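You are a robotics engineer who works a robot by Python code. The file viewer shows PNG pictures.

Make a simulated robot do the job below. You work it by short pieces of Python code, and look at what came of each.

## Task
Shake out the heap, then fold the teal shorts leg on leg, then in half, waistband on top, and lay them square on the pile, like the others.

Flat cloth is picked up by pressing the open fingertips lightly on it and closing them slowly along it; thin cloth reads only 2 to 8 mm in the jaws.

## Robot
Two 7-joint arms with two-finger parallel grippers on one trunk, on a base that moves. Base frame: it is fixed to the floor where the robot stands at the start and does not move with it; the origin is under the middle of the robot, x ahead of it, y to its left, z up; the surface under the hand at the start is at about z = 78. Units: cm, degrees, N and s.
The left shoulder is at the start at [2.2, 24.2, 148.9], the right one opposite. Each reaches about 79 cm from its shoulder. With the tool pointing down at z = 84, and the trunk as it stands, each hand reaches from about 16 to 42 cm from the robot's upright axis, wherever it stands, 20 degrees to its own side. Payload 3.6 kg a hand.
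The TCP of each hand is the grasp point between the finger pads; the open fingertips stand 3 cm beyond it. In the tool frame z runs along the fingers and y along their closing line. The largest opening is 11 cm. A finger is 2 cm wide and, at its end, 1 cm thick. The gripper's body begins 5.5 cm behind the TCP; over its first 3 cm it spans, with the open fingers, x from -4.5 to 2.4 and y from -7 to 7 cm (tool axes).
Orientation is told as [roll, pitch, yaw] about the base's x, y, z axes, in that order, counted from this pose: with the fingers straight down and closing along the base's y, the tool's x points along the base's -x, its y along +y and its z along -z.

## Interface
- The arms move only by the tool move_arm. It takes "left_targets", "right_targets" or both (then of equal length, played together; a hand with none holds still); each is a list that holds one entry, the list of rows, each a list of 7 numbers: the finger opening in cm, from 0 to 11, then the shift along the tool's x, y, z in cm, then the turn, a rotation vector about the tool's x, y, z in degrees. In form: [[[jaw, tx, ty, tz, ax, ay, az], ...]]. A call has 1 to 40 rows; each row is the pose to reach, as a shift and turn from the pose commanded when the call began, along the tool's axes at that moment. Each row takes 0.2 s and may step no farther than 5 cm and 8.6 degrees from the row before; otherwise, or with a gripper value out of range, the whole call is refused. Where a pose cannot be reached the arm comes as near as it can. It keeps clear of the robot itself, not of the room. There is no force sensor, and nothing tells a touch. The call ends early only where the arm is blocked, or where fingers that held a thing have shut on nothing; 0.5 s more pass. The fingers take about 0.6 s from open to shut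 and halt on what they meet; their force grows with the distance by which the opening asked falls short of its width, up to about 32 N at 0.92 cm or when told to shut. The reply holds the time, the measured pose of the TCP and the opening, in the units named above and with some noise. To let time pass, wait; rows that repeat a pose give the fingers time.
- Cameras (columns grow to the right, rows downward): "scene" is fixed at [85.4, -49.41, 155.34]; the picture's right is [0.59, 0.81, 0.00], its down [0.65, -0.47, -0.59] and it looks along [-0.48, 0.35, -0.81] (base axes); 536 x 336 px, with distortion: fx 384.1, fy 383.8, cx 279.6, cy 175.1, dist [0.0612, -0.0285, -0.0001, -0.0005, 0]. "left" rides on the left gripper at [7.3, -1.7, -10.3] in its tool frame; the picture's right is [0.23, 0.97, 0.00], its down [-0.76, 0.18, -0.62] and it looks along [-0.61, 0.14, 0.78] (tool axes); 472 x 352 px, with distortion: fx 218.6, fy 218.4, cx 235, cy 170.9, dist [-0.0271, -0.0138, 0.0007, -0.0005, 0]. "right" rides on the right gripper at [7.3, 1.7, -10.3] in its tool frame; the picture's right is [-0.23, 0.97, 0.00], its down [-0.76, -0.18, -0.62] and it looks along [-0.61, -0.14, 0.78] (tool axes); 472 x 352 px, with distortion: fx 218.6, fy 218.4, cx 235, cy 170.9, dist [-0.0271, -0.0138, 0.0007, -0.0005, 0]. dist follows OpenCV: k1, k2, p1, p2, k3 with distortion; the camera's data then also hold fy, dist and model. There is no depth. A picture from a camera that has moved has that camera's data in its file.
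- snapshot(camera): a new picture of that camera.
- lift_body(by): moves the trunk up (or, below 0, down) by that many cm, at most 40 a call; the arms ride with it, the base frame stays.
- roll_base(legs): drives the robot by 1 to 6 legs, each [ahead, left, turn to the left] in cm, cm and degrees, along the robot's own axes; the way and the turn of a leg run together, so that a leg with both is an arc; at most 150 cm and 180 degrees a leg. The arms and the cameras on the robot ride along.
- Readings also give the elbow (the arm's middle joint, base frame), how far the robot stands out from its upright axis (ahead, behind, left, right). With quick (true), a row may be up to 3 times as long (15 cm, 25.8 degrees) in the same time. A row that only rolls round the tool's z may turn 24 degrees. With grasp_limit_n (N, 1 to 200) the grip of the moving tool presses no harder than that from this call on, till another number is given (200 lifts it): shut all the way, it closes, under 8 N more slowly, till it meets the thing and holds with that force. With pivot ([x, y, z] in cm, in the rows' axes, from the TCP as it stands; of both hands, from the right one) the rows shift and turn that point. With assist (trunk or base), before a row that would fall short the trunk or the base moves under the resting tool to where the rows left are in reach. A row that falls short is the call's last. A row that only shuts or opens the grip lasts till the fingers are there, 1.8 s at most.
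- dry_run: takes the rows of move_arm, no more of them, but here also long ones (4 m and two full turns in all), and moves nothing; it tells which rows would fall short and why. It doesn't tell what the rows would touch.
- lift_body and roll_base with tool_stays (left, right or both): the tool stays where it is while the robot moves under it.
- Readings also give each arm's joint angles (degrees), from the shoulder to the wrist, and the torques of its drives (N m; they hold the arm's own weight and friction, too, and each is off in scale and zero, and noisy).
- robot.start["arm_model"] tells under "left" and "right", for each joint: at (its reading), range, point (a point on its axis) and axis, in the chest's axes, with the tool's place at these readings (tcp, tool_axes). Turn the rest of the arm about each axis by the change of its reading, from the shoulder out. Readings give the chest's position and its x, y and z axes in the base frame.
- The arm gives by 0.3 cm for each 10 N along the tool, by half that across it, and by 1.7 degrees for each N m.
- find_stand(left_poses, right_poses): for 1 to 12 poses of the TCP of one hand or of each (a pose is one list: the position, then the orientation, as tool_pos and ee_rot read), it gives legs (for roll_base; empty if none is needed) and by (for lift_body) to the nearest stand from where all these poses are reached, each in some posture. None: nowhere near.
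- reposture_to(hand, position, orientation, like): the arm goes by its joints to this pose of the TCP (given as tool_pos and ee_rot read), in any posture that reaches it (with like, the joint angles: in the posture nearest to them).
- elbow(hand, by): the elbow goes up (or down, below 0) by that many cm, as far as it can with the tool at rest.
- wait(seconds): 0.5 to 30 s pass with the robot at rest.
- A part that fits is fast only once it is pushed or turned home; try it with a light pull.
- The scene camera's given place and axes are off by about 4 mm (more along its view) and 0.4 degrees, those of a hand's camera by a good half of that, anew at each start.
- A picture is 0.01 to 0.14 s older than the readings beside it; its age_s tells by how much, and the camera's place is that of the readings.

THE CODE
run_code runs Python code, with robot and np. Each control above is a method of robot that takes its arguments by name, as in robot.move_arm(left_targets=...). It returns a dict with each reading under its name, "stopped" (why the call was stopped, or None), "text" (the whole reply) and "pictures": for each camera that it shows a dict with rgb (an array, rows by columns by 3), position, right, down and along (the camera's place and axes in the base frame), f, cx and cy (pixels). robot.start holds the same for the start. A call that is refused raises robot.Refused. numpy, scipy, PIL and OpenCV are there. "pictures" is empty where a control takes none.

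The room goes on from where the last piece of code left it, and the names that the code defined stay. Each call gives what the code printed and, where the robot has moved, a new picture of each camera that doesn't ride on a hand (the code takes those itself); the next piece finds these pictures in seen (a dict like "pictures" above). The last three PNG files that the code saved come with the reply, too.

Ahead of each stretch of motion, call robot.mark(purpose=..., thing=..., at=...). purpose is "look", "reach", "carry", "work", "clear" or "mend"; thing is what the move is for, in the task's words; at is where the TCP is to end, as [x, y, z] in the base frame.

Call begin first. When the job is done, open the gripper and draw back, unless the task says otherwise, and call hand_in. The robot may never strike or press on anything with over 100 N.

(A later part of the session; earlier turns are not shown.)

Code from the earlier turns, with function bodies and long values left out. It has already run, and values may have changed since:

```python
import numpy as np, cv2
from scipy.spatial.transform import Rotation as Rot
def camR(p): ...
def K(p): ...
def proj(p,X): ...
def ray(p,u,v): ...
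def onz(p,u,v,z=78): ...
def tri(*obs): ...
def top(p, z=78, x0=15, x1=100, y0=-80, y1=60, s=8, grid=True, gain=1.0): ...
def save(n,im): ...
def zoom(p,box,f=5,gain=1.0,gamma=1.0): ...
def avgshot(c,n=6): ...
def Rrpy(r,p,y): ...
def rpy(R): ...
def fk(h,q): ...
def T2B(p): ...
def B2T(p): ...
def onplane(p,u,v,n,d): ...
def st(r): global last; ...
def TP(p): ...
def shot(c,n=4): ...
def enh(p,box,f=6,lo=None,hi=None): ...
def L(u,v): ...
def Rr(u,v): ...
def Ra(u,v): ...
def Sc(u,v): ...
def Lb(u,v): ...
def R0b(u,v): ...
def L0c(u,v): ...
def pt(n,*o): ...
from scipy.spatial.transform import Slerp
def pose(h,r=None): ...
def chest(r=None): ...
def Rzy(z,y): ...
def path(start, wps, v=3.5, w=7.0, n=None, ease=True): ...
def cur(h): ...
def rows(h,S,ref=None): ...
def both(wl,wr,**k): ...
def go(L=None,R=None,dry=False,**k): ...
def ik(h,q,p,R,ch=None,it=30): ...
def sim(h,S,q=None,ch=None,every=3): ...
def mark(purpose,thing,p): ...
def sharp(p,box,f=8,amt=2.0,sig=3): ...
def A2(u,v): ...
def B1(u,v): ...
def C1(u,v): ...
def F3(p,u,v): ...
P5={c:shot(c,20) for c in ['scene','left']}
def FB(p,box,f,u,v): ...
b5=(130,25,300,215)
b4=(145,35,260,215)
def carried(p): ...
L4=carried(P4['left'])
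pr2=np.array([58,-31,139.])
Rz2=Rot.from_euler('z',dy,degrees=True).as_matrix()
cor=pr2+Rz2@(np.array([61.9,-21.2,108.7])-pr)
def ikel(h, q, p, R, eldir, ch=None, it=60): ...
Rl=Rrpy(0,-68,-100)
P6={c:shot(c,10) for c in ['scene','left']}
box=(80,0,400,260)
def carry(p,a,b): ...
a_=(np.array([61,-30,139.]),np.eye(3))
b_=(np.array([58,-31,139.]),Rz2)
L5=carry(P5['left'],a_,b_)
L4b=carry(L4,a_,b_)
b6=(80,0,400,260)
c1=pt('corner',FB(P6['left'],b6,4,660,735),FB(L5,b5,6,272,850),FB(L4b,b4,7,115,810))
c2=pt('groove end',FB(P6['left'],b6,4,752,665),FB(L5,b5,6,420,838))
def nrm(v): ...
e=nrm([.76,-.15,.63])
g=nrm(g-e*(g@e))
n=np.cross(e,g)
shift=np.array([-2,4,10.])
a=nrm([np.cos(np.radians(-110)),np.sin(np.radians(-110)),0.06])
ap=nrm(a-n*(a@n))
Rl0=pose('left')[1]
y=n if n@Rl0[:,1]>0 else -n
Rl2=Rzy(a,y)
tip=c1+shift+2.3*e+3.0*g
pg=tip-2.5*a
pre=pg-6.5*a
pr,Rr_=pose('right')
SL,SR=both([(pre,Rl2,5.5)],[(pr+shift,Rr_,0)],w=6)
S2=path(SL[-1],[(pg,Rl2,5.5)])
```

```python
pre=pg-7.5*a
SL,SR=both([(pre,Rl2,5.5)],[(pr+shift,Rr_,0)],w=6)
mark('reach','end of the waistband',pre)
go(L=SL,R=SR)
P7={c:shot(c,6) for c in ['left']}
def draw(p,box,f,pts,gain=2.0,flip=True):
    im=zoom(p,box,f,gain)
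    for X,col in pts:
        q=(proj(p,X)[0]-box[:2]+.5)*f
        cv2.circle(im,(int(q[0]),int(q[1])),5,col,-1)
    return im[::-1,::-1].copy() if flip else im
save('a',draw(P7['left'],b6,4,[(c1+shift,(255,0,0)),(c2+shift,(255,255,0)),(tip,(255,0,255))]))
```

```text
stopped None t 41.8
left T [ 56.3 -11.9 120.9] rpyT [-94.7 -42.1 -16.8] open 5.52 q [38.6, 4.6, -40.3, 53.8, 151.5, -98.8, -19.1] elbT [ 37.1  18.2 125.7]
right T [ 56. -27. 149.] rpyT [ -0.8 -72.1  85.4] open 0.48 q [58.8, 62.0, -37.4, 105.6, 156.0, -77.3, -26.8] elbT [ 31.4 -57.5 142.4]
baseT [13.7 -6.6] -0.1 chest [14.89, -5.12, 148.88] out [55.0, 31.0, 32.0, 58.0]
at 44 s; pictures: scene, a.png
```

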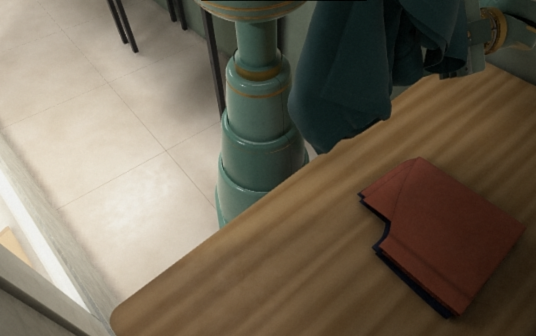

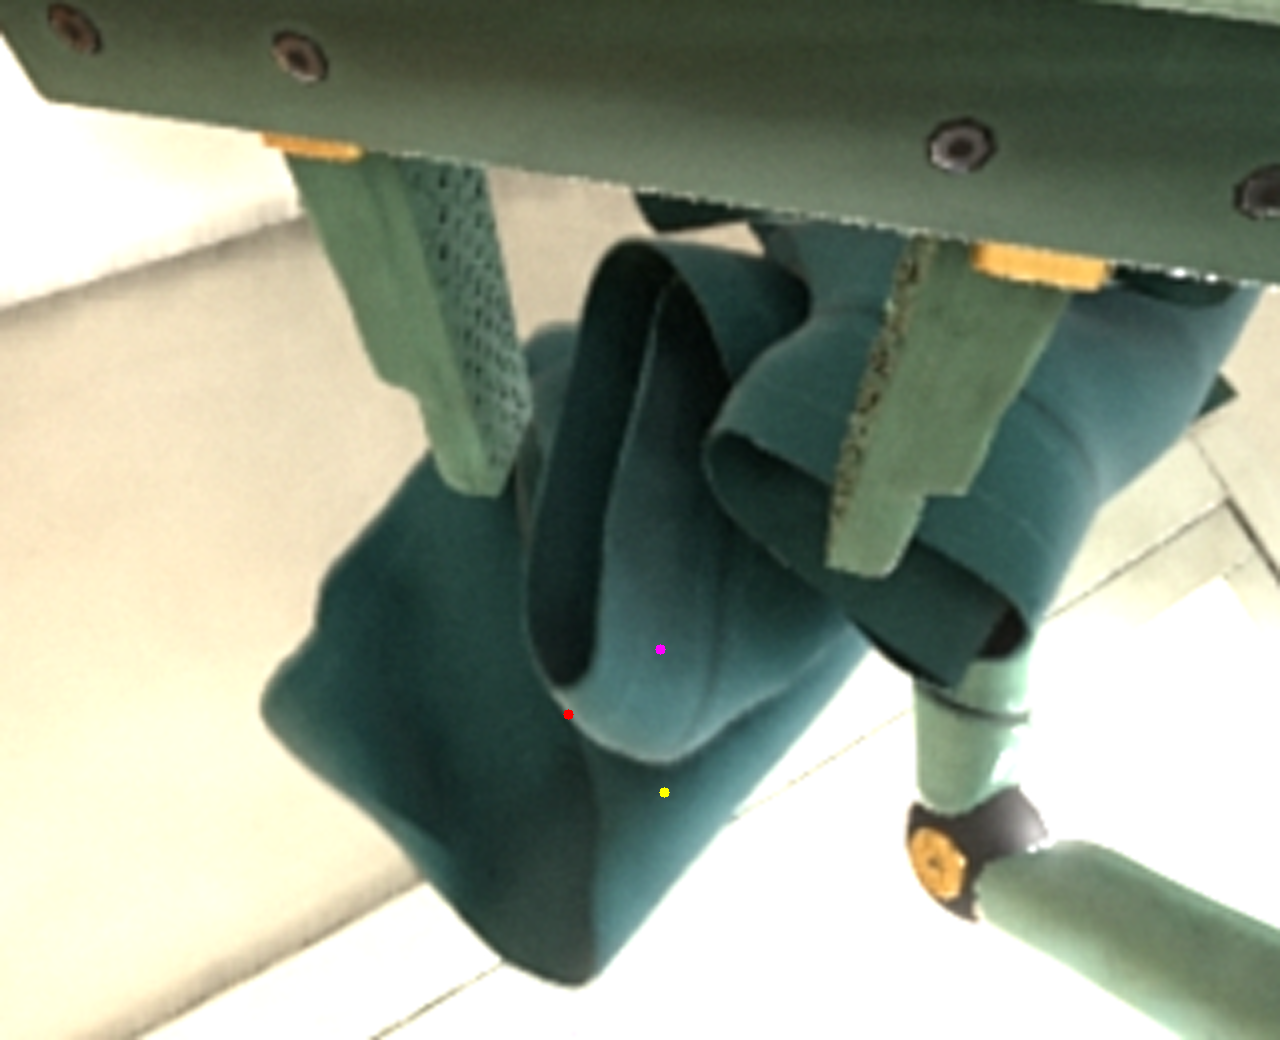

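```python
L6=carry(P6['left'],(np.zeros(3),np.eye(3)),(shift,np.eye(3)))
L5c=carry(L5,(np.zeros(3),np.eye(3)),(shift,np.eye(3)))
def intool(X,p,R): return np.round(R.T@(X-p),1)
for nme,o in [('corner',[FB(P7['left'],b6,4,562,695),FB(L6,b6,4,660,735),FB(L5c,b5,6,272,850)]),
 ('groove end',[FB(P7['left'],b6,4,675,755),FB(L6,b6,4,752,665),FB(L5c,b5,6,420,838)]),
 ('upper edge',[FB(P7['left'],b6,4,603,560),FB(L6,b6,4,580,615)]),
 ('lower edge',[FB(P7['left'],b6,4,528,570),FB(L6,b6,4,560,680)]),
 ('lower edge',[FB(P7['left'],b6,4,528,570),FB(L6,b6,4,520,635)]),
 ('loop top',[FB(P7['left'],b6,4,720,435),FB(L6,b6,4,578,490)]),
 ('loop2',[FB(P7['left'],b6,4,955,685),FB(L6,b6,4,858,462)])]:
    X=pt(nme,*o);print('   tool',intool(X,pg,Rl2))
```

```text
corner [ 52.7 -18.7 118.6] [0.26 0.23 0.05]
   tool [ 2.5  1.4 -0.1]
groove end [ 50.2 -21.4 120.4] [0.51 0.25 0.56]
   tool [ 2.5 -0.7  3.5]
upper edge [ 55.1 -20.  120.9] [0.03 0.03]
   tool [-1.   1.5  0.5]
lower edge [ 55.4 -19.  119.2] [0.18 0.18]
   tool [ 0.2  2.7 -0.6]
lower edge [ 56.5 -25.  119.8] [0.33 0.33]
   tool [-2.3  4.5  4.7]
loop top [ 56.  -17.1 123.7] [0.22 0.22]
   tool [-2.9 -0.8 -2.4]
loop2 [ 49.3 -17.7 126.1] [0.27 0.27]
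   tool [ 0.2 -6.5  0.7]
at 44 s; pictures: none, as the robot has not moved
```

```python
pg2=pg+Rl2@np.array([.6,1.1,.5])
S=path(cur('left'),[(pg2-4.5*a,Rl2,6.3),(pg2,Rl2,6.3)],v=2.5)
go(L=S,dry=True)
mark('reach','end of the waistband',pg2)
go(L=S+[(pg2,Rl2,0)])
p=shot('left');save('a',zoom(p,b6,4,2.2)[::-1,::-1].copy())
```

```text
every row is in reach
stopped None t 46.0
left T [ 53.7 -19.5 120.1] rpyT [-94.8 -41.9 -16.8] open 0.32 q [36.4, -4.7, -40.0, 51.2, 141.9, -92.1, -22.6] elbT [ 36.1  13.1 125.2]
right T [ 56. -27. 149.] rpyT [ -0.8 -72.   85.4] open 0.48 q [58.7, 62.1, -37.4, 105.6, 156.0, -77.3, -26.9] elbT [ 31.4 -57.5 142.4]
baseT [13.7 -6.6] -0.1 chest [14.89, -5.14, 148.93] out [52.0, 31.0, 30.0, 58.0]
at 49 s; pictures: scene, a.png
```

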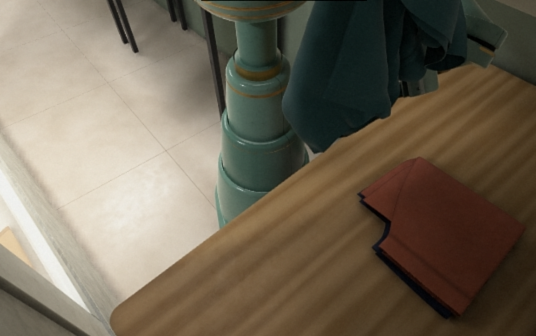

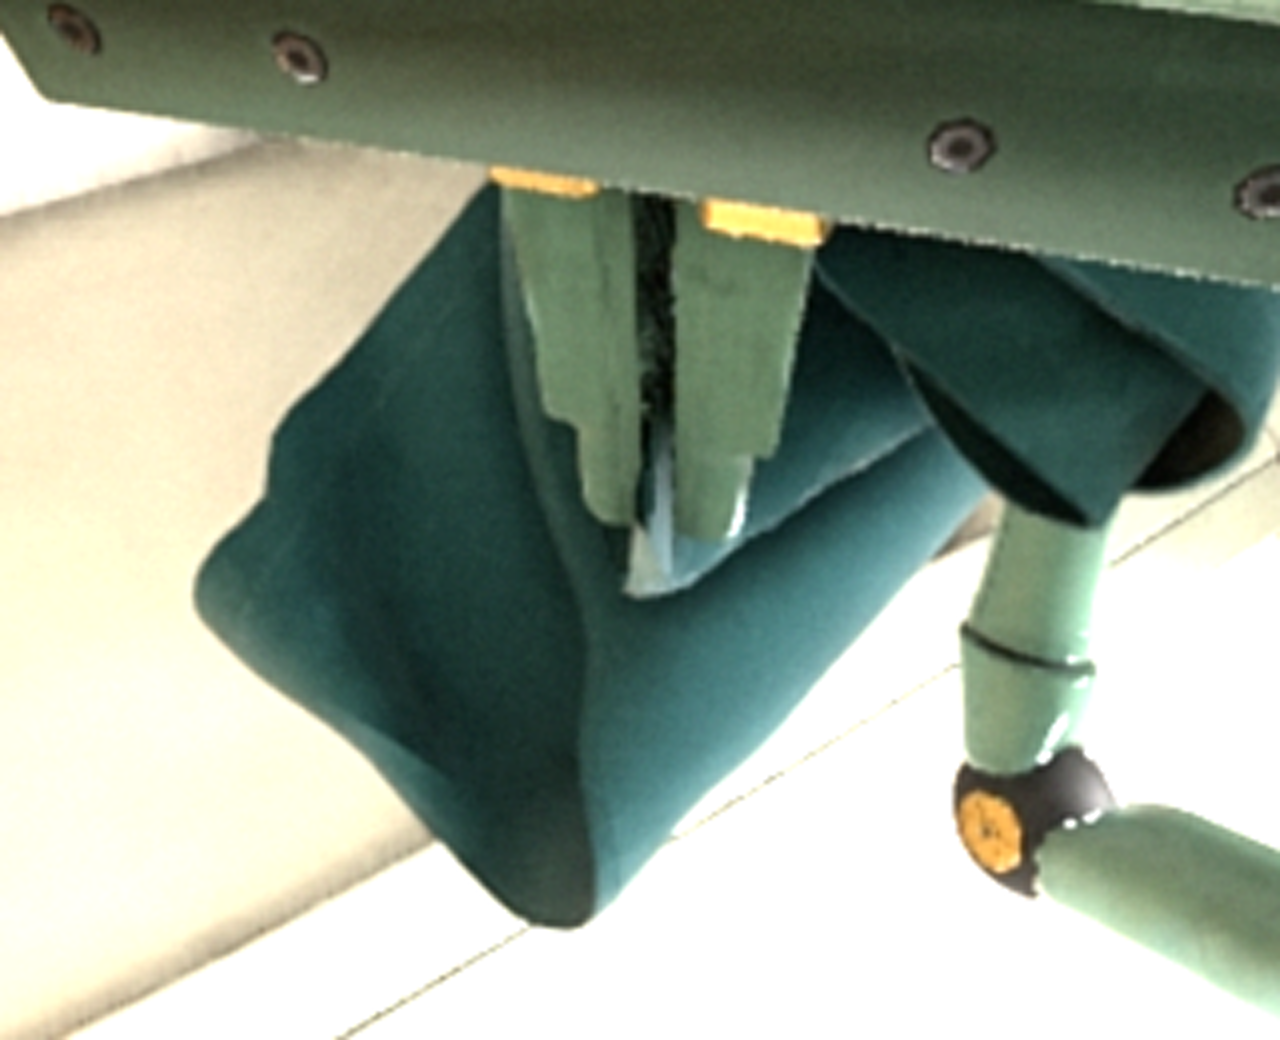

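```python
def RL(t,yaw=0):  # left hand, waistband toward -y, fingers tilted forward by t
    t=np.radians(t);return Rot.from_euler('z',yaw,degrees=True).as_matrix()@Rzy([np.sin(t),0,-np.cos(t)],[np.cos(t),0,np.sin(t)])
def RR(t,yaw=0):  # right hand, mirrored
    t=np.radians(t);return Rot.from_euler('z',yaw,degrees=True).as_matrix()@Rzy([np.sin(t),0,-np.cos(t)],[-np.cos(t),0,-np.sin(t)])
def mid(Ra_,Rb_,f): return Slerp([0,1],Rot.from_matrix([Ra_,Rb_]))(f).as_matrix()
pl,Rl0=pose('left');pr,Rr0=pose('right')
Rlf=RL(45,-10)
print(np.degrees(Rot.from_matrix(Rlf@Rl0.T).magnitude()))
Rrv=Rrpy(0,-68,55)
SL,SR=both([((56,-15,133),mid(Rl0,Rlf,.6),0)],[((55,-39,131),Rrpy(0,-62,70),0)])
SL2=path(SL[-1],[((59,-20,146),Rlf,0)],n=11)
SR2=path((SR[-1][0],SR[-1][1],7),[((50,-45,126),Rrpy(0,-62,62),8),((43,-46,118),Rrv,9)],n=11)
allL=SL+[SL[-1]]+SL2; allR=SR+[(SR[-1][0],SR[-1][1],7)]+SR2
sim('left',allL);sim('right',allR);go(L=allL,R=allR,dry=True)
print([round(np.linalg.norm(x[0]-y[0])) for x,y in zip(SL,SR)])
```

```text
124.84734632795664
left 0 [ 54. -19. 121.] q [ 36.  -4. -41.  54. 140. -90. -22.] err 0.0 elbow [ 36.  14. 125.]
left 3 [ 54. -18. 124.] q [ 40.   4. -46.  73. 125. -82. -13.] err 0.0 elbow [ 38.  18. 126.]
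left 6 [ 55. -17. 127.] q [ 48.   9. -52.  86. 110. -81.  -2.] err 0.0 elbow [ 40.  20. 129.]
left 9 [ 56. -16. 131.] q [ 58.  11. -57.  96. 100. -86.  10.] err 0.0 elbow [ 43.  21. 133.]
left 12 [ 56. -15. 133.] q [ 65.  12. -62. 100.  95. -93.  18.] err 0.0 elbow [ 45.  21. 137.]
left 15 [ 56. -16. 135.] q [ 70.  10. -64. 100.  94. -97.  21.] err 0.0 elbow [ 46.  20. 139.]
left 18 [ 57. -17. 139.] q [  80.    4.  -69.   98.   92. -106.   27.] err 0.0 elbow [ 47.  17. 145.]
left 21 [ 58. -19. 143.] q [  90.   -3.  -73.   93.   92. -115.   30.] err 0.0 elbow [ 47.  13. 150.]
left 24 [ 59. -20. 146.] q [  96.   -8.  -76.   88.   91. -120.   30.] err 0.0 elbow [ 46.  10. 153.]
right 0 [ 56. -27. 148.] q [ 57.  63. -37. 106. 156. -77. -28.] err 0.0 elbow [ 31. -58. 142.]
right 3 [ 56. -30. 144.] q [ 49.  69. -36. 107. 155. -74. -35.] err 0.0 elbow [ 28. -59. 142.]
right 6 [ 55. -34. 139.] q [ 40.  74. -35. 107. 155. -70. -44.] err 0.0 elbow [ 25. -60. 143.]
right 9 [ 55. -37. 134.] q [ 31.  79. -35. 106. 156. -65. -53.] err 0.0 elbow [ 22. -61. 144.]
right 12 [ 55. -39. 131.] q [ 26.  81. -35. 104. 156. -61. -60.] err 0.0 elbow [ 21. -61. 144.]
right 15 [ 54. -41. 130.] q [ 20.  86. -35. 104. 163. -58. -70.] err 0.0 elbow [ 20. -62. 146.]
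right 16 [ 53. -43. 129.] q [ 17.  90. -38. 103. 164. -55. -78.] err 2.7 elbow [ 19. -62. 148.]
right 17 [ 51. -44. 127.] q [ 34.  93. -59. 103. 164. -54. -85.] err 4.6 elbow [ 18. -62. 149.]
right 18 [ 50. -45. 126.] q [ 58.  94. -86. 104. 164. -52. -88.] err 5.0 elbow [ 17. -62. 149.]
right 19 [ 49. -45. 125.] q [  91.   96. -120.  105.  164.  -51.  -90.] err 4.4 elbow [ 15. -62. 148.]
right 20 [ 48. -46. 123.] q [ 122.  104. -147.  106.  164.  -53.  -84.] err 0.4 elbow [ 13. -62. 144.]
right 21 [ 46. -46. 122.] q [ 122.  107. -147.  106.  164.  -53.  -88.] err 2.0 elbow [ 11. -61. 143.]
right 22 [ 45. -46. 120.] q [ 122.  110. -147.  106.  164.  -52.  -92.] err 3.9 elbow [ 10. -61. 142.]
right 23 [ 44. -46. 119.] q [ 123.  113. -147.  105.  164.  -53.  -94.] err 5.6 elbow [  9. -60. 141.]
right 24 [ 43. -46. 118.] q [ 123.  115. -147.  105.  164.  -53.  -95.] err 6.4 elbow [  8. -60. 141.]
every row is in reach
[29, 27, 25, 24, 22, 21, 20, 20, 20, 21, 22, 23, 24]
at 49 s; pictures: scene
```

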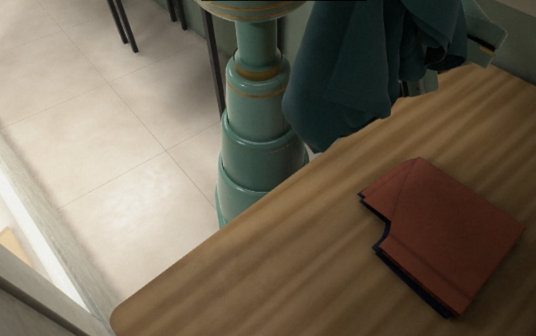

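```python
Rlf=RL(50,-20)
Rrv=Rrpy(0,-60,35)
SL,SR=both([((55,-12,133),mid(Rl0,Rlf,.6),0)],[((55,-35,131),Rrpy(0,-55,60),0)])
SL2=path(SL[-1],[((57,-15,149),Rlf,0)],n=10)
SR2=path((SR[-1][0],SR[-1][1],7),[((51,-40,129),Rrpy(0,-50,48),8),((45,-41,121),Rrv,9)],n=10)
allL=SL+[SL[-1]]+SL2; allR=SR+[(SR[-1][0],SR[-1][1],7)]+SR2
sim('left',allL);sim('right',allR,every=2);go(L=allL,R=allR,dry=True)
print([round(np.linalg.norm(x[0]-y[0])) for x,y in zip(SL,SR)])
```

```text
left 0 [ 54. -19. 121.] q [ 36.  -4. -41.  54. 140. -91. -22.] err 0.0 elbow [ 36.  14. 125.]
left 3 [ 54. -18. 123.] q [ 39.   4. -45.  73. 127. -84. -16.] err 0.0 elbow [ 37.  18. 126.]
left 6 [ 54. -16. 127.] q [ 44.  10. -48.  87. 114. -82.  -8.] err 0.0 elbow [ 39.  21. 128.]
left 9 [ 55. -14. 130.] q [ 51.  15. -52.  98. 103. -85.   1.] err 0.0 elbow [ 41.  23. 131.]
left 12 [ 55. -12. 133.] q [ 58.  17. -56. 107.  95. -91.   8.] err 0.0 elbow [ 43.  24. 134.]
left 15 [ 55. -12. 134.] q [ 61.  17. -57. 109.  93. -94.  11.] err 0.0 elbow [ 43.  24. 135.]
left 18 [ 56. -13. 139.] q [  73.   13.  -62.  110.   91. -104.   19.] err 0.0 elbow [ 46.  22. 141.]
left 21 [ 56. -14. 145.] q [  85.    8.  -67.  109.   91. -115.   23.] err 0.0 elbow [ 47.  19. 147.]
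left 24 [ 57. -15. 149.] q [  93.    4.  -70.  107.   90. -121.   24.] err 0.0 elbow [ 47.  17. 151.]
right 0 [ 56. -27. 148.] q [ 58.  63. -37. 106. 155. -77. -27.] err 0.0 elbow [ 31. -58. 142.]
right 2 [ 56. -28. 146.] q [ 54.  67. -37. 109. 152. -73. -29.] err 0.0 elbow [ 29. -59. 142.]
right 4 [ 56. -30. 143.] q [ 49.  71. -37. 111. 148. -68. -31.] err 0.0 elbow [ 27. -60. 143.]
right 6 [ 56. -31. 140.] q [ 45.  74. -38. 113. 144. -63. -33.] err 0.0 elbow [ 25. -60. 143.]
right 8 [ 55. -32. 137.] q [ 40.  77. -39. 115. 140. -57. -34.] err 0.0 elbow [ 24. -61. 144.]
right 10 [ 55. -34. 134.] q [ 37.  80. -40. 116. 135. -52. -35.] err 0.0 elbow [ 22. -61. 144.]
right 12 [ 55. -35. 132.] q [ 34.  82. -42. 117. 130. -47. -35.] err 0.0 elbow [ 22. -61. 145.]
right 14 [ 55. -35. 131.] q [ 34.  82. -43. 117. 129. -45. -35.] err 0.0 elbow [ 22. -62. 145.]
right 16 [ 54. -37. 131.] q [ 30.  89. -43. 120. 130. -39. -37.] err 0.0 elbow [ 19. -62. 148.]
right 18 [ 51. -40. 129.] q [ 27.  99. -47. 125. 127. -28. -38.] err 0.0 elbow [ 17. -62. 152.]
right 20 [ 49. -41. 127.] q [ 32. 102. -63. 129. 134. -12. -55.] err 0.0 elbow [ 15. -62. 153.]
right 22 [ 46. -41. 123.] q [  67.  102. -105.  130.  147.   -4.  -80.] err 0.0 elbow [ 13. -62. 150.]
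right 24 [ 45. -41. 121.] q [  95.  106. -137.  130.  149.   -2.  -90.] err 0.0 elbow [ 10. -61. 146.]
every row is in reach
[29, 27, 26, 24, 22, 21, 20, 20, 20, 20, 21, 22, 23, 23]
at 49 s; pictures: scene
```

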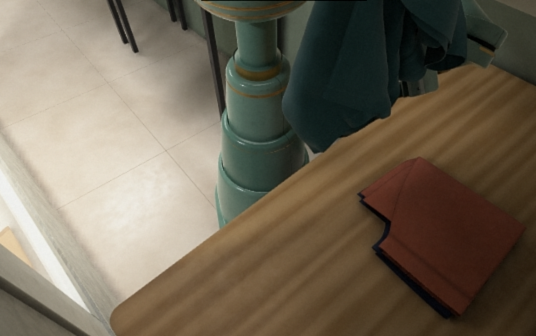

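```python
SL,SR=both([((55,-12,133),mid(Rl0,Rlf,.6),0)],[((56,-35,129),Rrpy(0,-50,50),0)])
SL2=path(SL[-1],[((57,-15,149),Rlf,0)],n=10)
SR2=path((SR[-1][0],SR[-1][1],7),[((53,-39,127),Rrpy(0,-42,38),8),((51,-41,120),Rrpy(0,-40,25),9)],n=10)
allL=SL+[SL[-1]]+SL2; allR=SR+[(SR[-1][0],SR[-1][1],7)]+SR2
sim('right',allR,every=4)
mark('work','hang the teal shorts from the waistband end',SL2[-1][0])
go(L=allL,R=allR)
P8={c:shot(c,8) for c in ['scene','left','right']}
save('a',zoom(P8['scene'],(200,0,500,270),4,3.0))
save('b',zoom(P8['right'],(0,0,472,280),3,1.8)[::-1,::-1].copy())
save('c',zoom(P8['left'],(0,0,472,280),2,1.8))
```

```text
right 0 [ 56. -27. 148.] q [ 58.  63. -37. 106. 155. -76. -27.] err 0.0 elbow [ 31. -58. 142.]
right 4 [ 56. -30. 142.] q [ 49.  71. -39. 113. 144. -65. -28.] err 0.0 elbow [ 27. -60. 143.]
right 8 [ 56. -32. 136.] q [ 42.  78. -42. 118. 129. -52. -24.] err 0.0 elbow [ 24. -61. 144.]
right 12 [ 56. -35. 130.] q [ 38.  81. -48. 120. 108. -43. -12.] err 0.0 elbow [ 22. -61. 145.]
right 16 [ 55. -36. 129.] q [ 37.  85. -49. 123. 102. -41.  -5.] err 0.0 elbow [ 21. -62. 146.]
right 20 [ 52. -40. 126.] q [ 34.  91. -52. 128.  83. -38.  18.] err 0.0 elbow [ 19. -62. 148.]
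right 24 [ 51. -41. 120.] q [ 28.  89. -59. 128.  54. -35.  44.] err 0.0 elbow [ 19. -62. 147.]
stopped None t 54.5
left T [ 56.9 -15.1 149. ] rpyT [  49.8    0.3 -109.9] open 0.32 q [94.0, 3.7, -70.1, 106.3, 90.8, -121.0, 23.9] elbT [ 47.2  16.9 151.9]
right T [ 51.  -40.9 120. ] rpyT [  0.  -40.   25.3] open 8.95 q [25.2, 88.9, -55.8, 128.0, 54.5, -35.1, 43.6] elbT [ 19.1 -62.  146.9]
baseT [13.7 -6.6] -0.1 chest [14.88, -5.14, 148.93] out [46.0, 31.0, 31.0, 62.0]
at 63 s; pictures: scene, a.png, b.png, c.png
```

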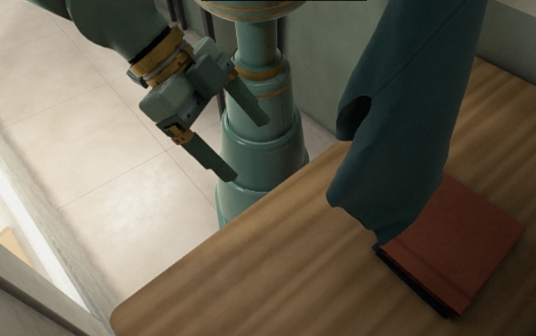

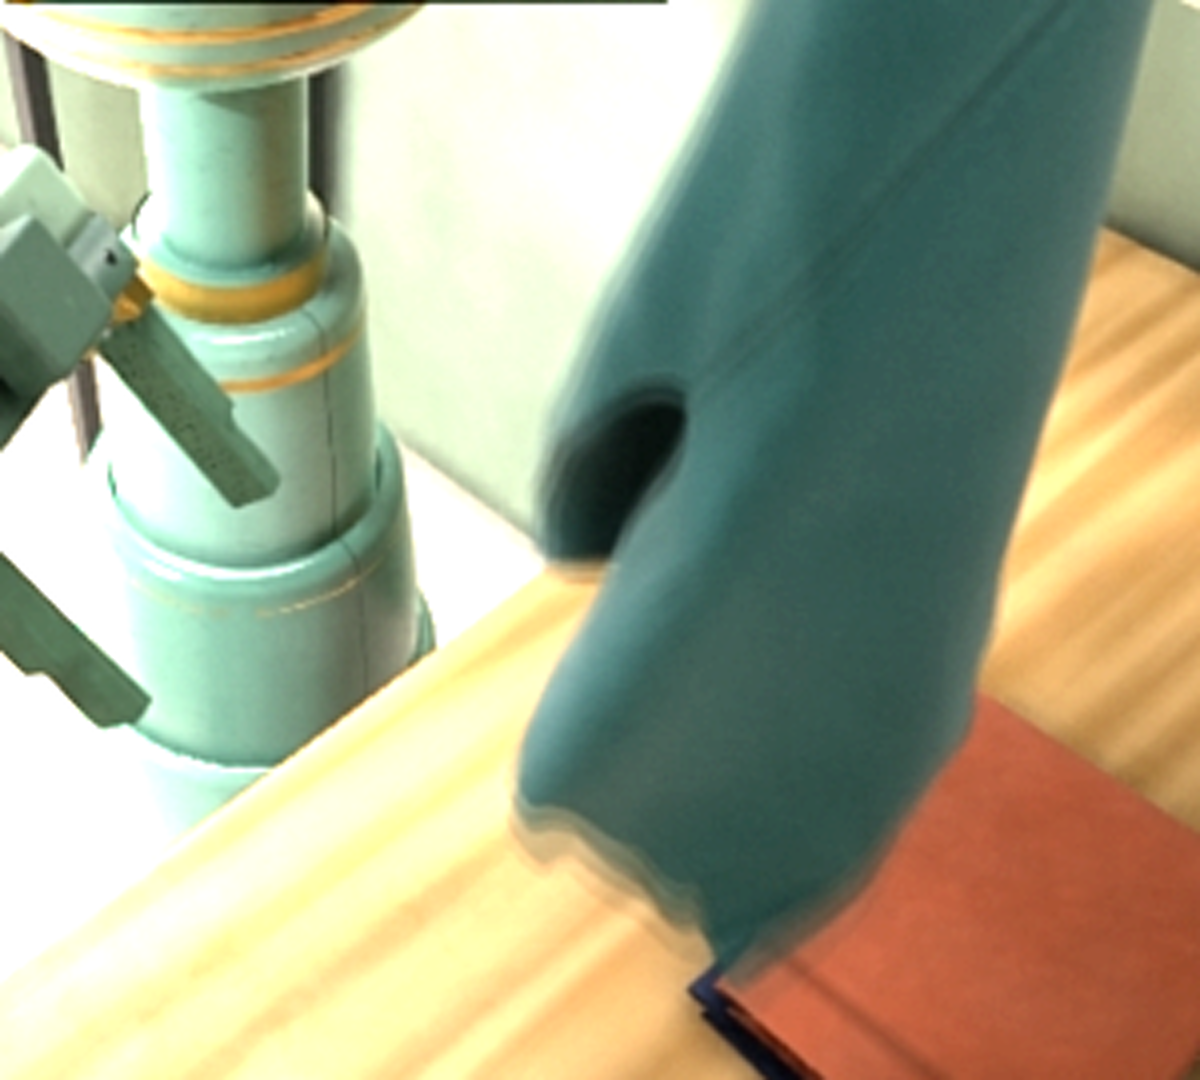

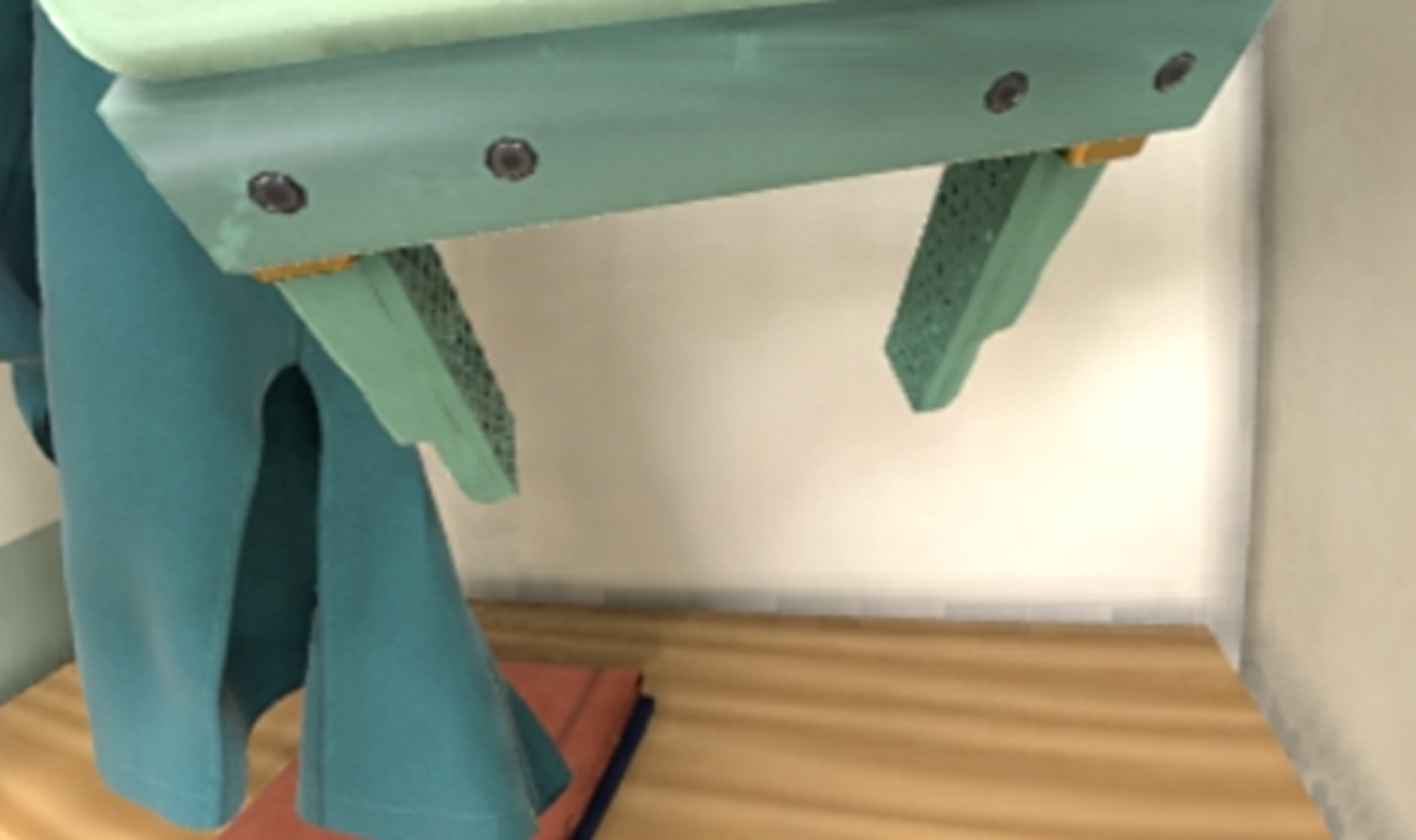

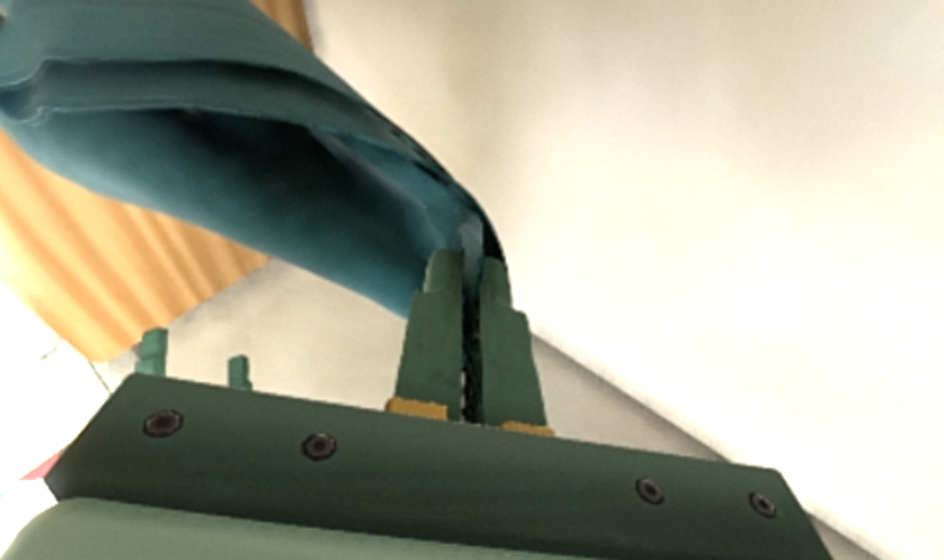

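```python
P8={c:shot(c,10) for c in ['scene','left','right']}
save('a',zoom(P8['scene'],(280,0,500,270),4,3.0))
save('b',zoom(P8['right'],(270,0,472,352),3,2.2)[::-1,::-1].copy())
save('c',zoom(P8['left'],(0,0,280,200),4,2.4))
for uv in [(0,50),(20,58),(150,65),(230,110),(0,0)]:
    d=ray(P8['left'],*uv);print(uv,[np.round(P8['left']['position']+t*d,1) for t in (15,25,35,42)])
for uv in [(472-45/3,280-460/3),(472-5/3,280-360/3),(472-295/3,280-365/3)]:
    d=ray(P8['right'],*uv);print('R',[np.round(P8['right']['position']+t*d,1) for t in (30,35,40,45)])
```

```text
(0, 50) [array([ 51.3,  -9.1, 140. ]), array([ 51.4, -11.8, 130.3]), array([ 51.5, -14.4, 120.6]), array([ 51.5, -16.2, 113.9])]
(20, 58) [array([ 51.8,  -9.7, 140.1]), array([ 52.2, -12.8, 130.6]), array([ 52.7, -15.8, 121.1]), array([ 53. , -17.9, 114.4])]
(150, 65) [array([ 57.1, -11.7, 142.3]), array([ 61.1, -16. , 134.2]), array([ 65.1, -20.3, 126.1]), array([ 67.9, -23.3, 120.4])]
(230, 110) [array([ 59.7, -14.4, 146.2]), array([ 65.4, -20.6, 140.8]), array([ 71.1, -26.7, 135.3]), array([ 75.1, -31. , 131.5])]
(0, 0) [array([ 52.3,  -7.3, 139.6]), array([ 53.2,  -8.6, 129.7]), array([ 54. , -10. , 119.9]), array([ 54.5, -11. , 113. ])]
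R [array([ 51.5, -17.9, 118. ]), array([ 53.6, -13.4, 117.1]), array([ 55.6,  -8.9, 116.2]), array([ 57.7,  -4.4, 115.3])]
R [array([ 51.6, -17.5, 121.4]), array([ 53.6, -12.9, 121.1]), array([ 55.7,  -8.4, 120.8]), array([ 57.8,  -3.8, 120.4])]
R [array([ 58.3, -22. , 118.9]), array([ 61.4, -18.2, 118.1]), array([ 64.6, -14.4, 117.4]), array([ 67.8, -10.6, 116.7])]
at 63 s; pictures: a.png, b.png, c.png
```

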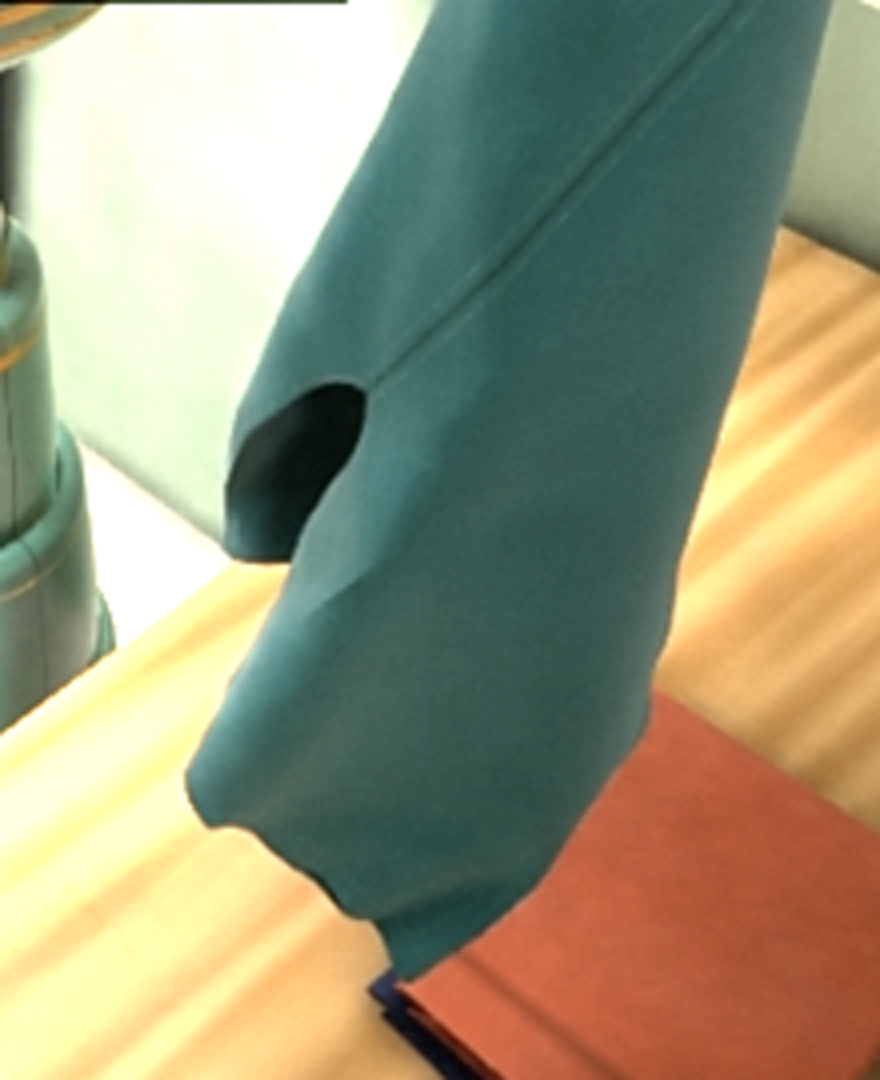

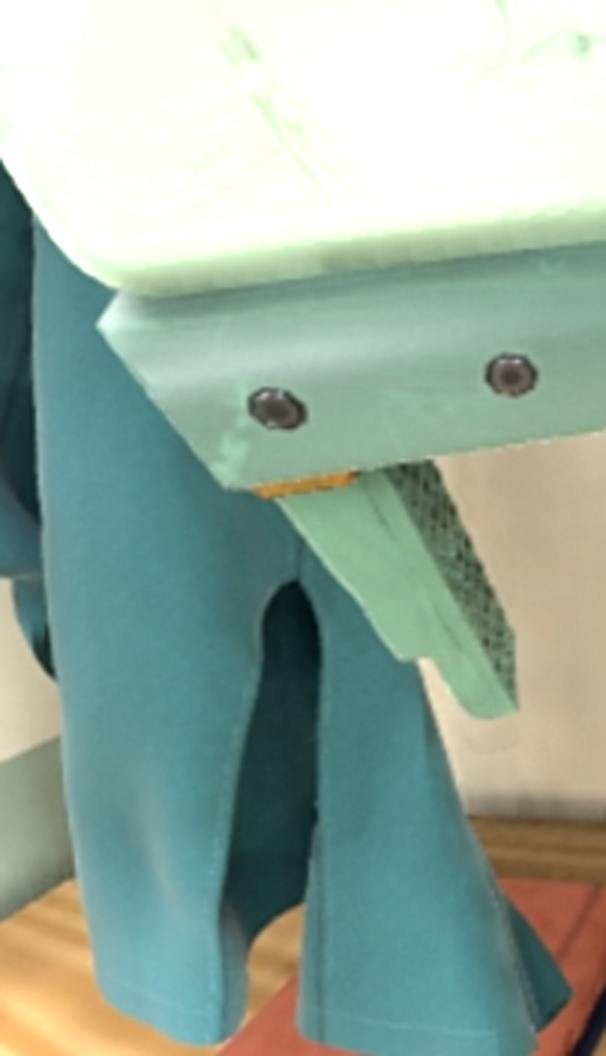

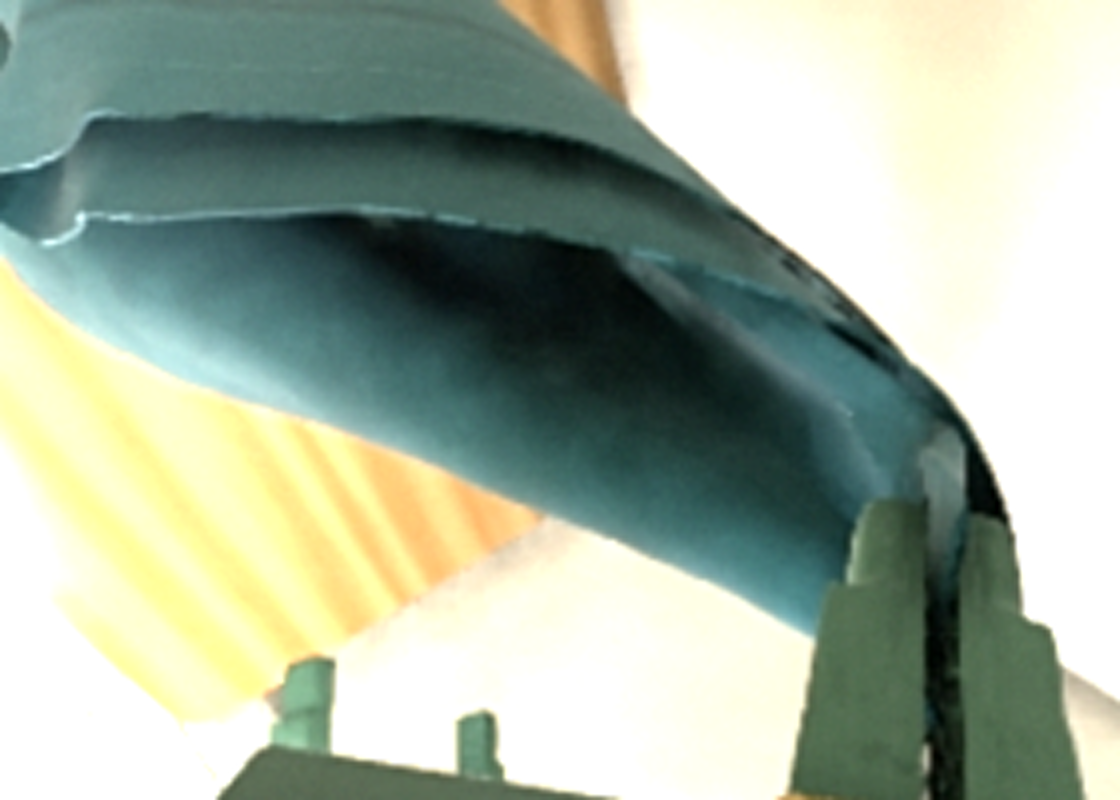

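```python
def Rzx(z,x):
    z=nrm(z);x=np.array(x,float);x=nrm(x-z*(x@z));return np.stack([x,np.cross(z,x),z],1)
def dirv(az,el): az,el=np.radians([az,el]);return np.array([np.cos(el)*np.cos(az),np.cos(el)*np.sin(az),np.sin(el)])
Rlt=Rzx(dirv(5,-15),[0,0,1])
Rrv=Rrpy(0,-66,15)
SL,SR=both([((64,-17,146),Rlt,0)],[((44,-28,113),Rrv,9)],w=6)
sim('left',SL);sim('right',SR);go(L=SL,R=SR,dry=True)
for ed in [(-1,0,0),(-1,-1,0),(0,-1,0)]:
    q,e_,el=ikel('right',last['right_joint angles'],(44,-28,113),Rrv,ed);print(ed,np.round(q),round(e_,2),np.round(el))
```

```text
left 0 [ 57. -15. 149.] q [  94.    3.  -71.  106.   91. -122.   22.] err 0.0 elbow [ 47.  17. 152.]
left 3 [ 58. -16. 148.] q [  96.    0.  -75.  101.   90. -125.   12.] err 0.0 elbow [ 47.  15. 153.]
left 6 [ 60. -16. 148.] q [  97.   -3.  -79.   98.   87. -128.    1.] err 0.0 elbow [ 47.  13. 153.]
left 9 [ 61. -16. 147.] q [  98.   -5.  -83.   94.   83. -129.  -11.] err 0.0 elbow [ 47.  12. 153.]
left 12 [ 63. -17. 147.] q [  98.   -7.  -88.   92.   76. -128.  -24.] err 0.0 elbow [ 46.  11. 153.]
left 15 [ 64. -17. 146.] q [ 100.   -8.  -94.   90.   70. -124.  -36.] err 0.0 elbow [ 46.  10. 154.]
left 16 [ 64. -17. 146.] q [ 100.   -8.  -95.   90.   69. -124.  -38.] err 0.0 elbow [ 46.  10. 154.]
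right 0 [ 51. -41. 120.] q [ 25.  89. -56. 128.  51. -35.  46.] err 0.0 elbow [ 19. -62. 147.]
right 3 [ 50. -38. 119.] q [ 20.  87. -58. 132.  26. -35.  68.] err 0.0 elbow [ 19. -62. 145.]
right 6 [ 48. -36. 117.] q [ 14.  83. -59. 135.   5. -41.  86.] err 0.0 elbow [ 19. -61. 143.]
right 9 [ 47. -33. 116.] q [  7.  77. -59. 135. -10. -48.  97.] err 0.0 elbow [ 19. -61. 140.]
right 12 [ 45. -31. 114.] q [  2.  70. -60. 134. -22. -54. 104.] err 0.0 elbow [ 18. -59. 136.]
right 15 [ 44. -28. 113.] q [ -3.  63. -61. 131. -33. -59. 108.] err 0.0 elbow [ 17. -57. 132.]
right 16 [ 44. -28. 113.] q [ -3.  62. -61. 131. -34. -59. 109.] err 0.0 elbow [ 17. -57. 132.]
every row is in reach
(-1, 0, 0) [-40.   2.   2. 131.  41. -33. -24.] 0.0 [ -2. -32. 123.]
(-1, -1, 0) [-32.  42. -24. 131. -28. -36.  72.] 0.0 [  6. -51. 127.]
(0, -1, 0) [ 21.  64. -89. 131. -31. -71. 122.] 0.0 [ 22. -58. 134.]
at 63 s; pictures: scene
```

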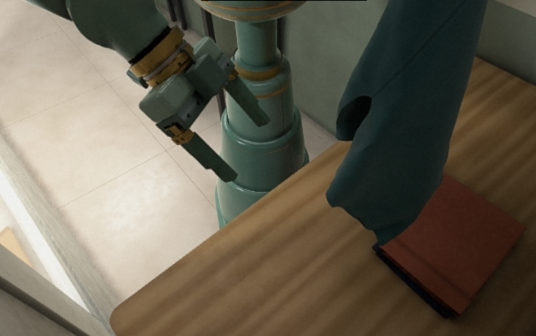

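```python
mark('reach','other end of the waistband',SR[-1][0])
go(L=SL,R=SR)
import time
time.sleep(2)
P9={c:shot(c,8) for c in ['scene','left','right']}
save('a',zoom(P9['scene'],(236,0,536,300),3,3.0))
save('b',zoom(P9['right'],(0,0,472,280),3,1.8)[::-1,::-1].copy())
save('c',zoom(P9['left'],(0,0,472,280),2,1.8))
```

```text
stopped None t 67.0
left T [ 64. -17. 146.] rpyT [   0.9   75.  -174.6] open 0.32 q [100.0, -8.0, -95.1, 90.0, 68.6, -123.1, -37.9] elbT [ 46.2  10.4 153.7]
right T [ 44.1 -27.9 113. ] rpyT [  0.3 -66.2  14.6] open 8.95 q [-0.2, 62.2, -64.8, 131.1, -34.0, -61.3, 110.9] elbT [ 17.4 -57.3 132. ]
baseT [13.7 -6.6] -0.1 chest [14.89, -5.12, 148.86] out [53.0, 31.0, 30.0, 57.0]
at 77 s; pictures: scene, a.png, b.png, c.png
```

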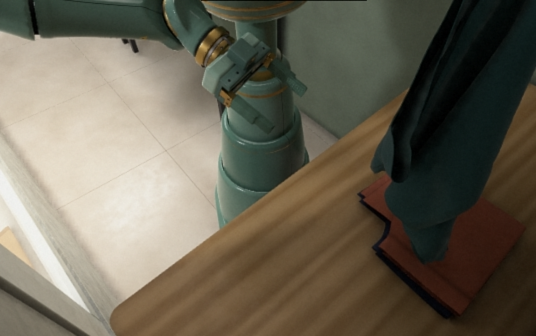

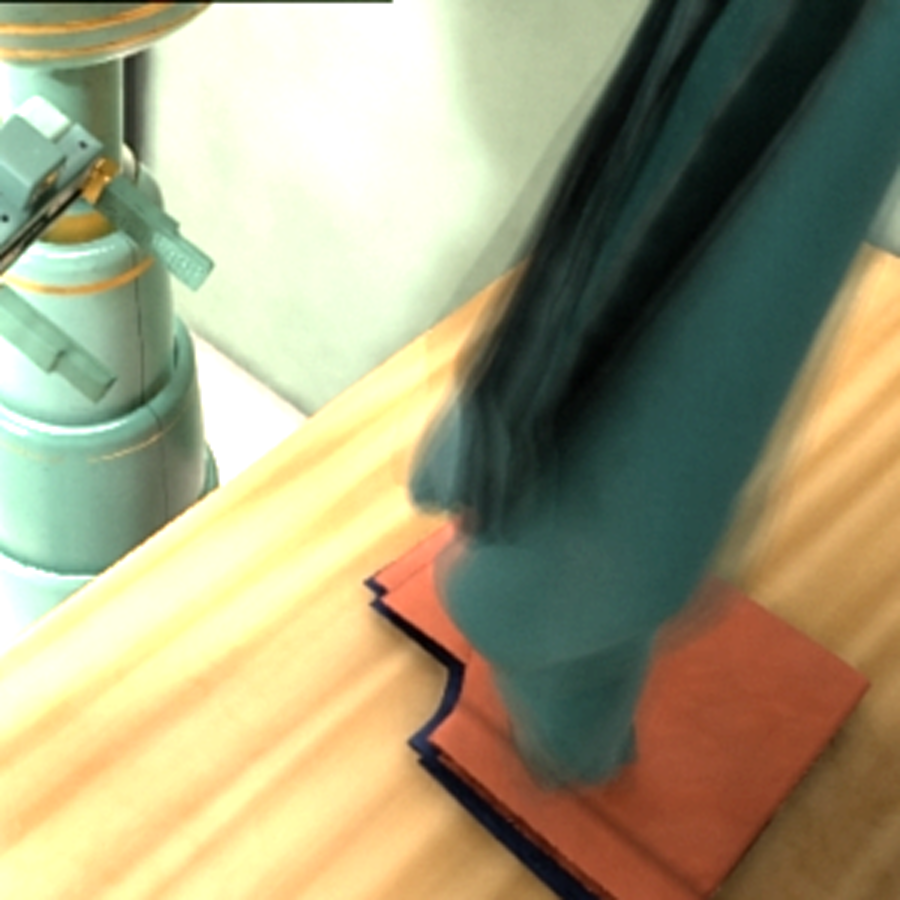

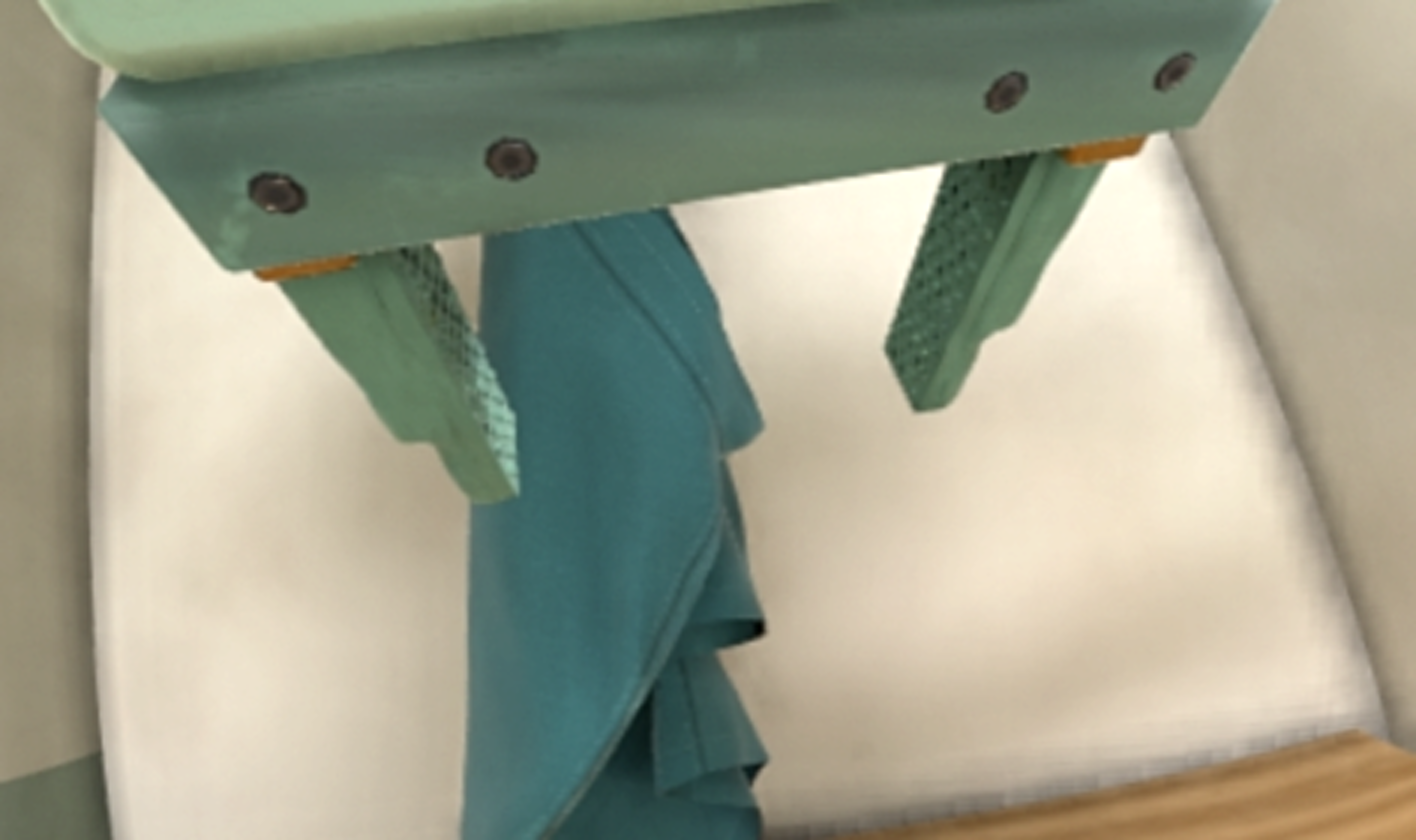

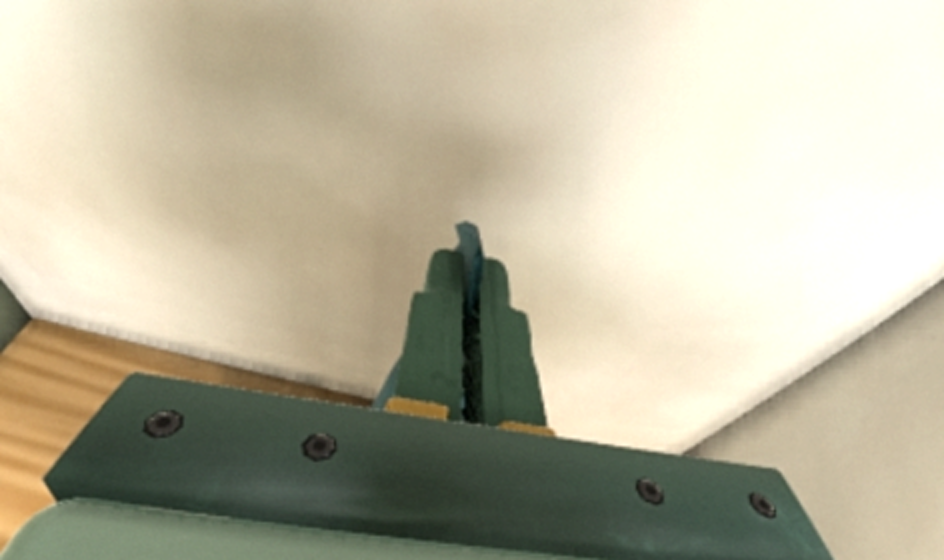

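```python
ps=[shot('scene',1) for i in range(3)]
print([np.abs(ps[i]['rgb'].astype(float)-ps[0]['rgb'])[:260,360:].mean() for i in range(3)])
P9={c:shot(c,10) for c in ['scene','right']}
bs=(336,0,536,280);br=(180,0,350,220)
save('a',zoom(P9['scene'],bs,4,3.5))
save('b',zoom(P9['right'],br,5,2.2)[::-1,::-1].copy())
print(robot.snapshot(camera='right')['text'])
```

```text
[np.float64(0.0), np.float64(1.0772872960372961), np.float64(1.0780157342657342)]
taken
at 77 s; pictures: a.png, b.png
```

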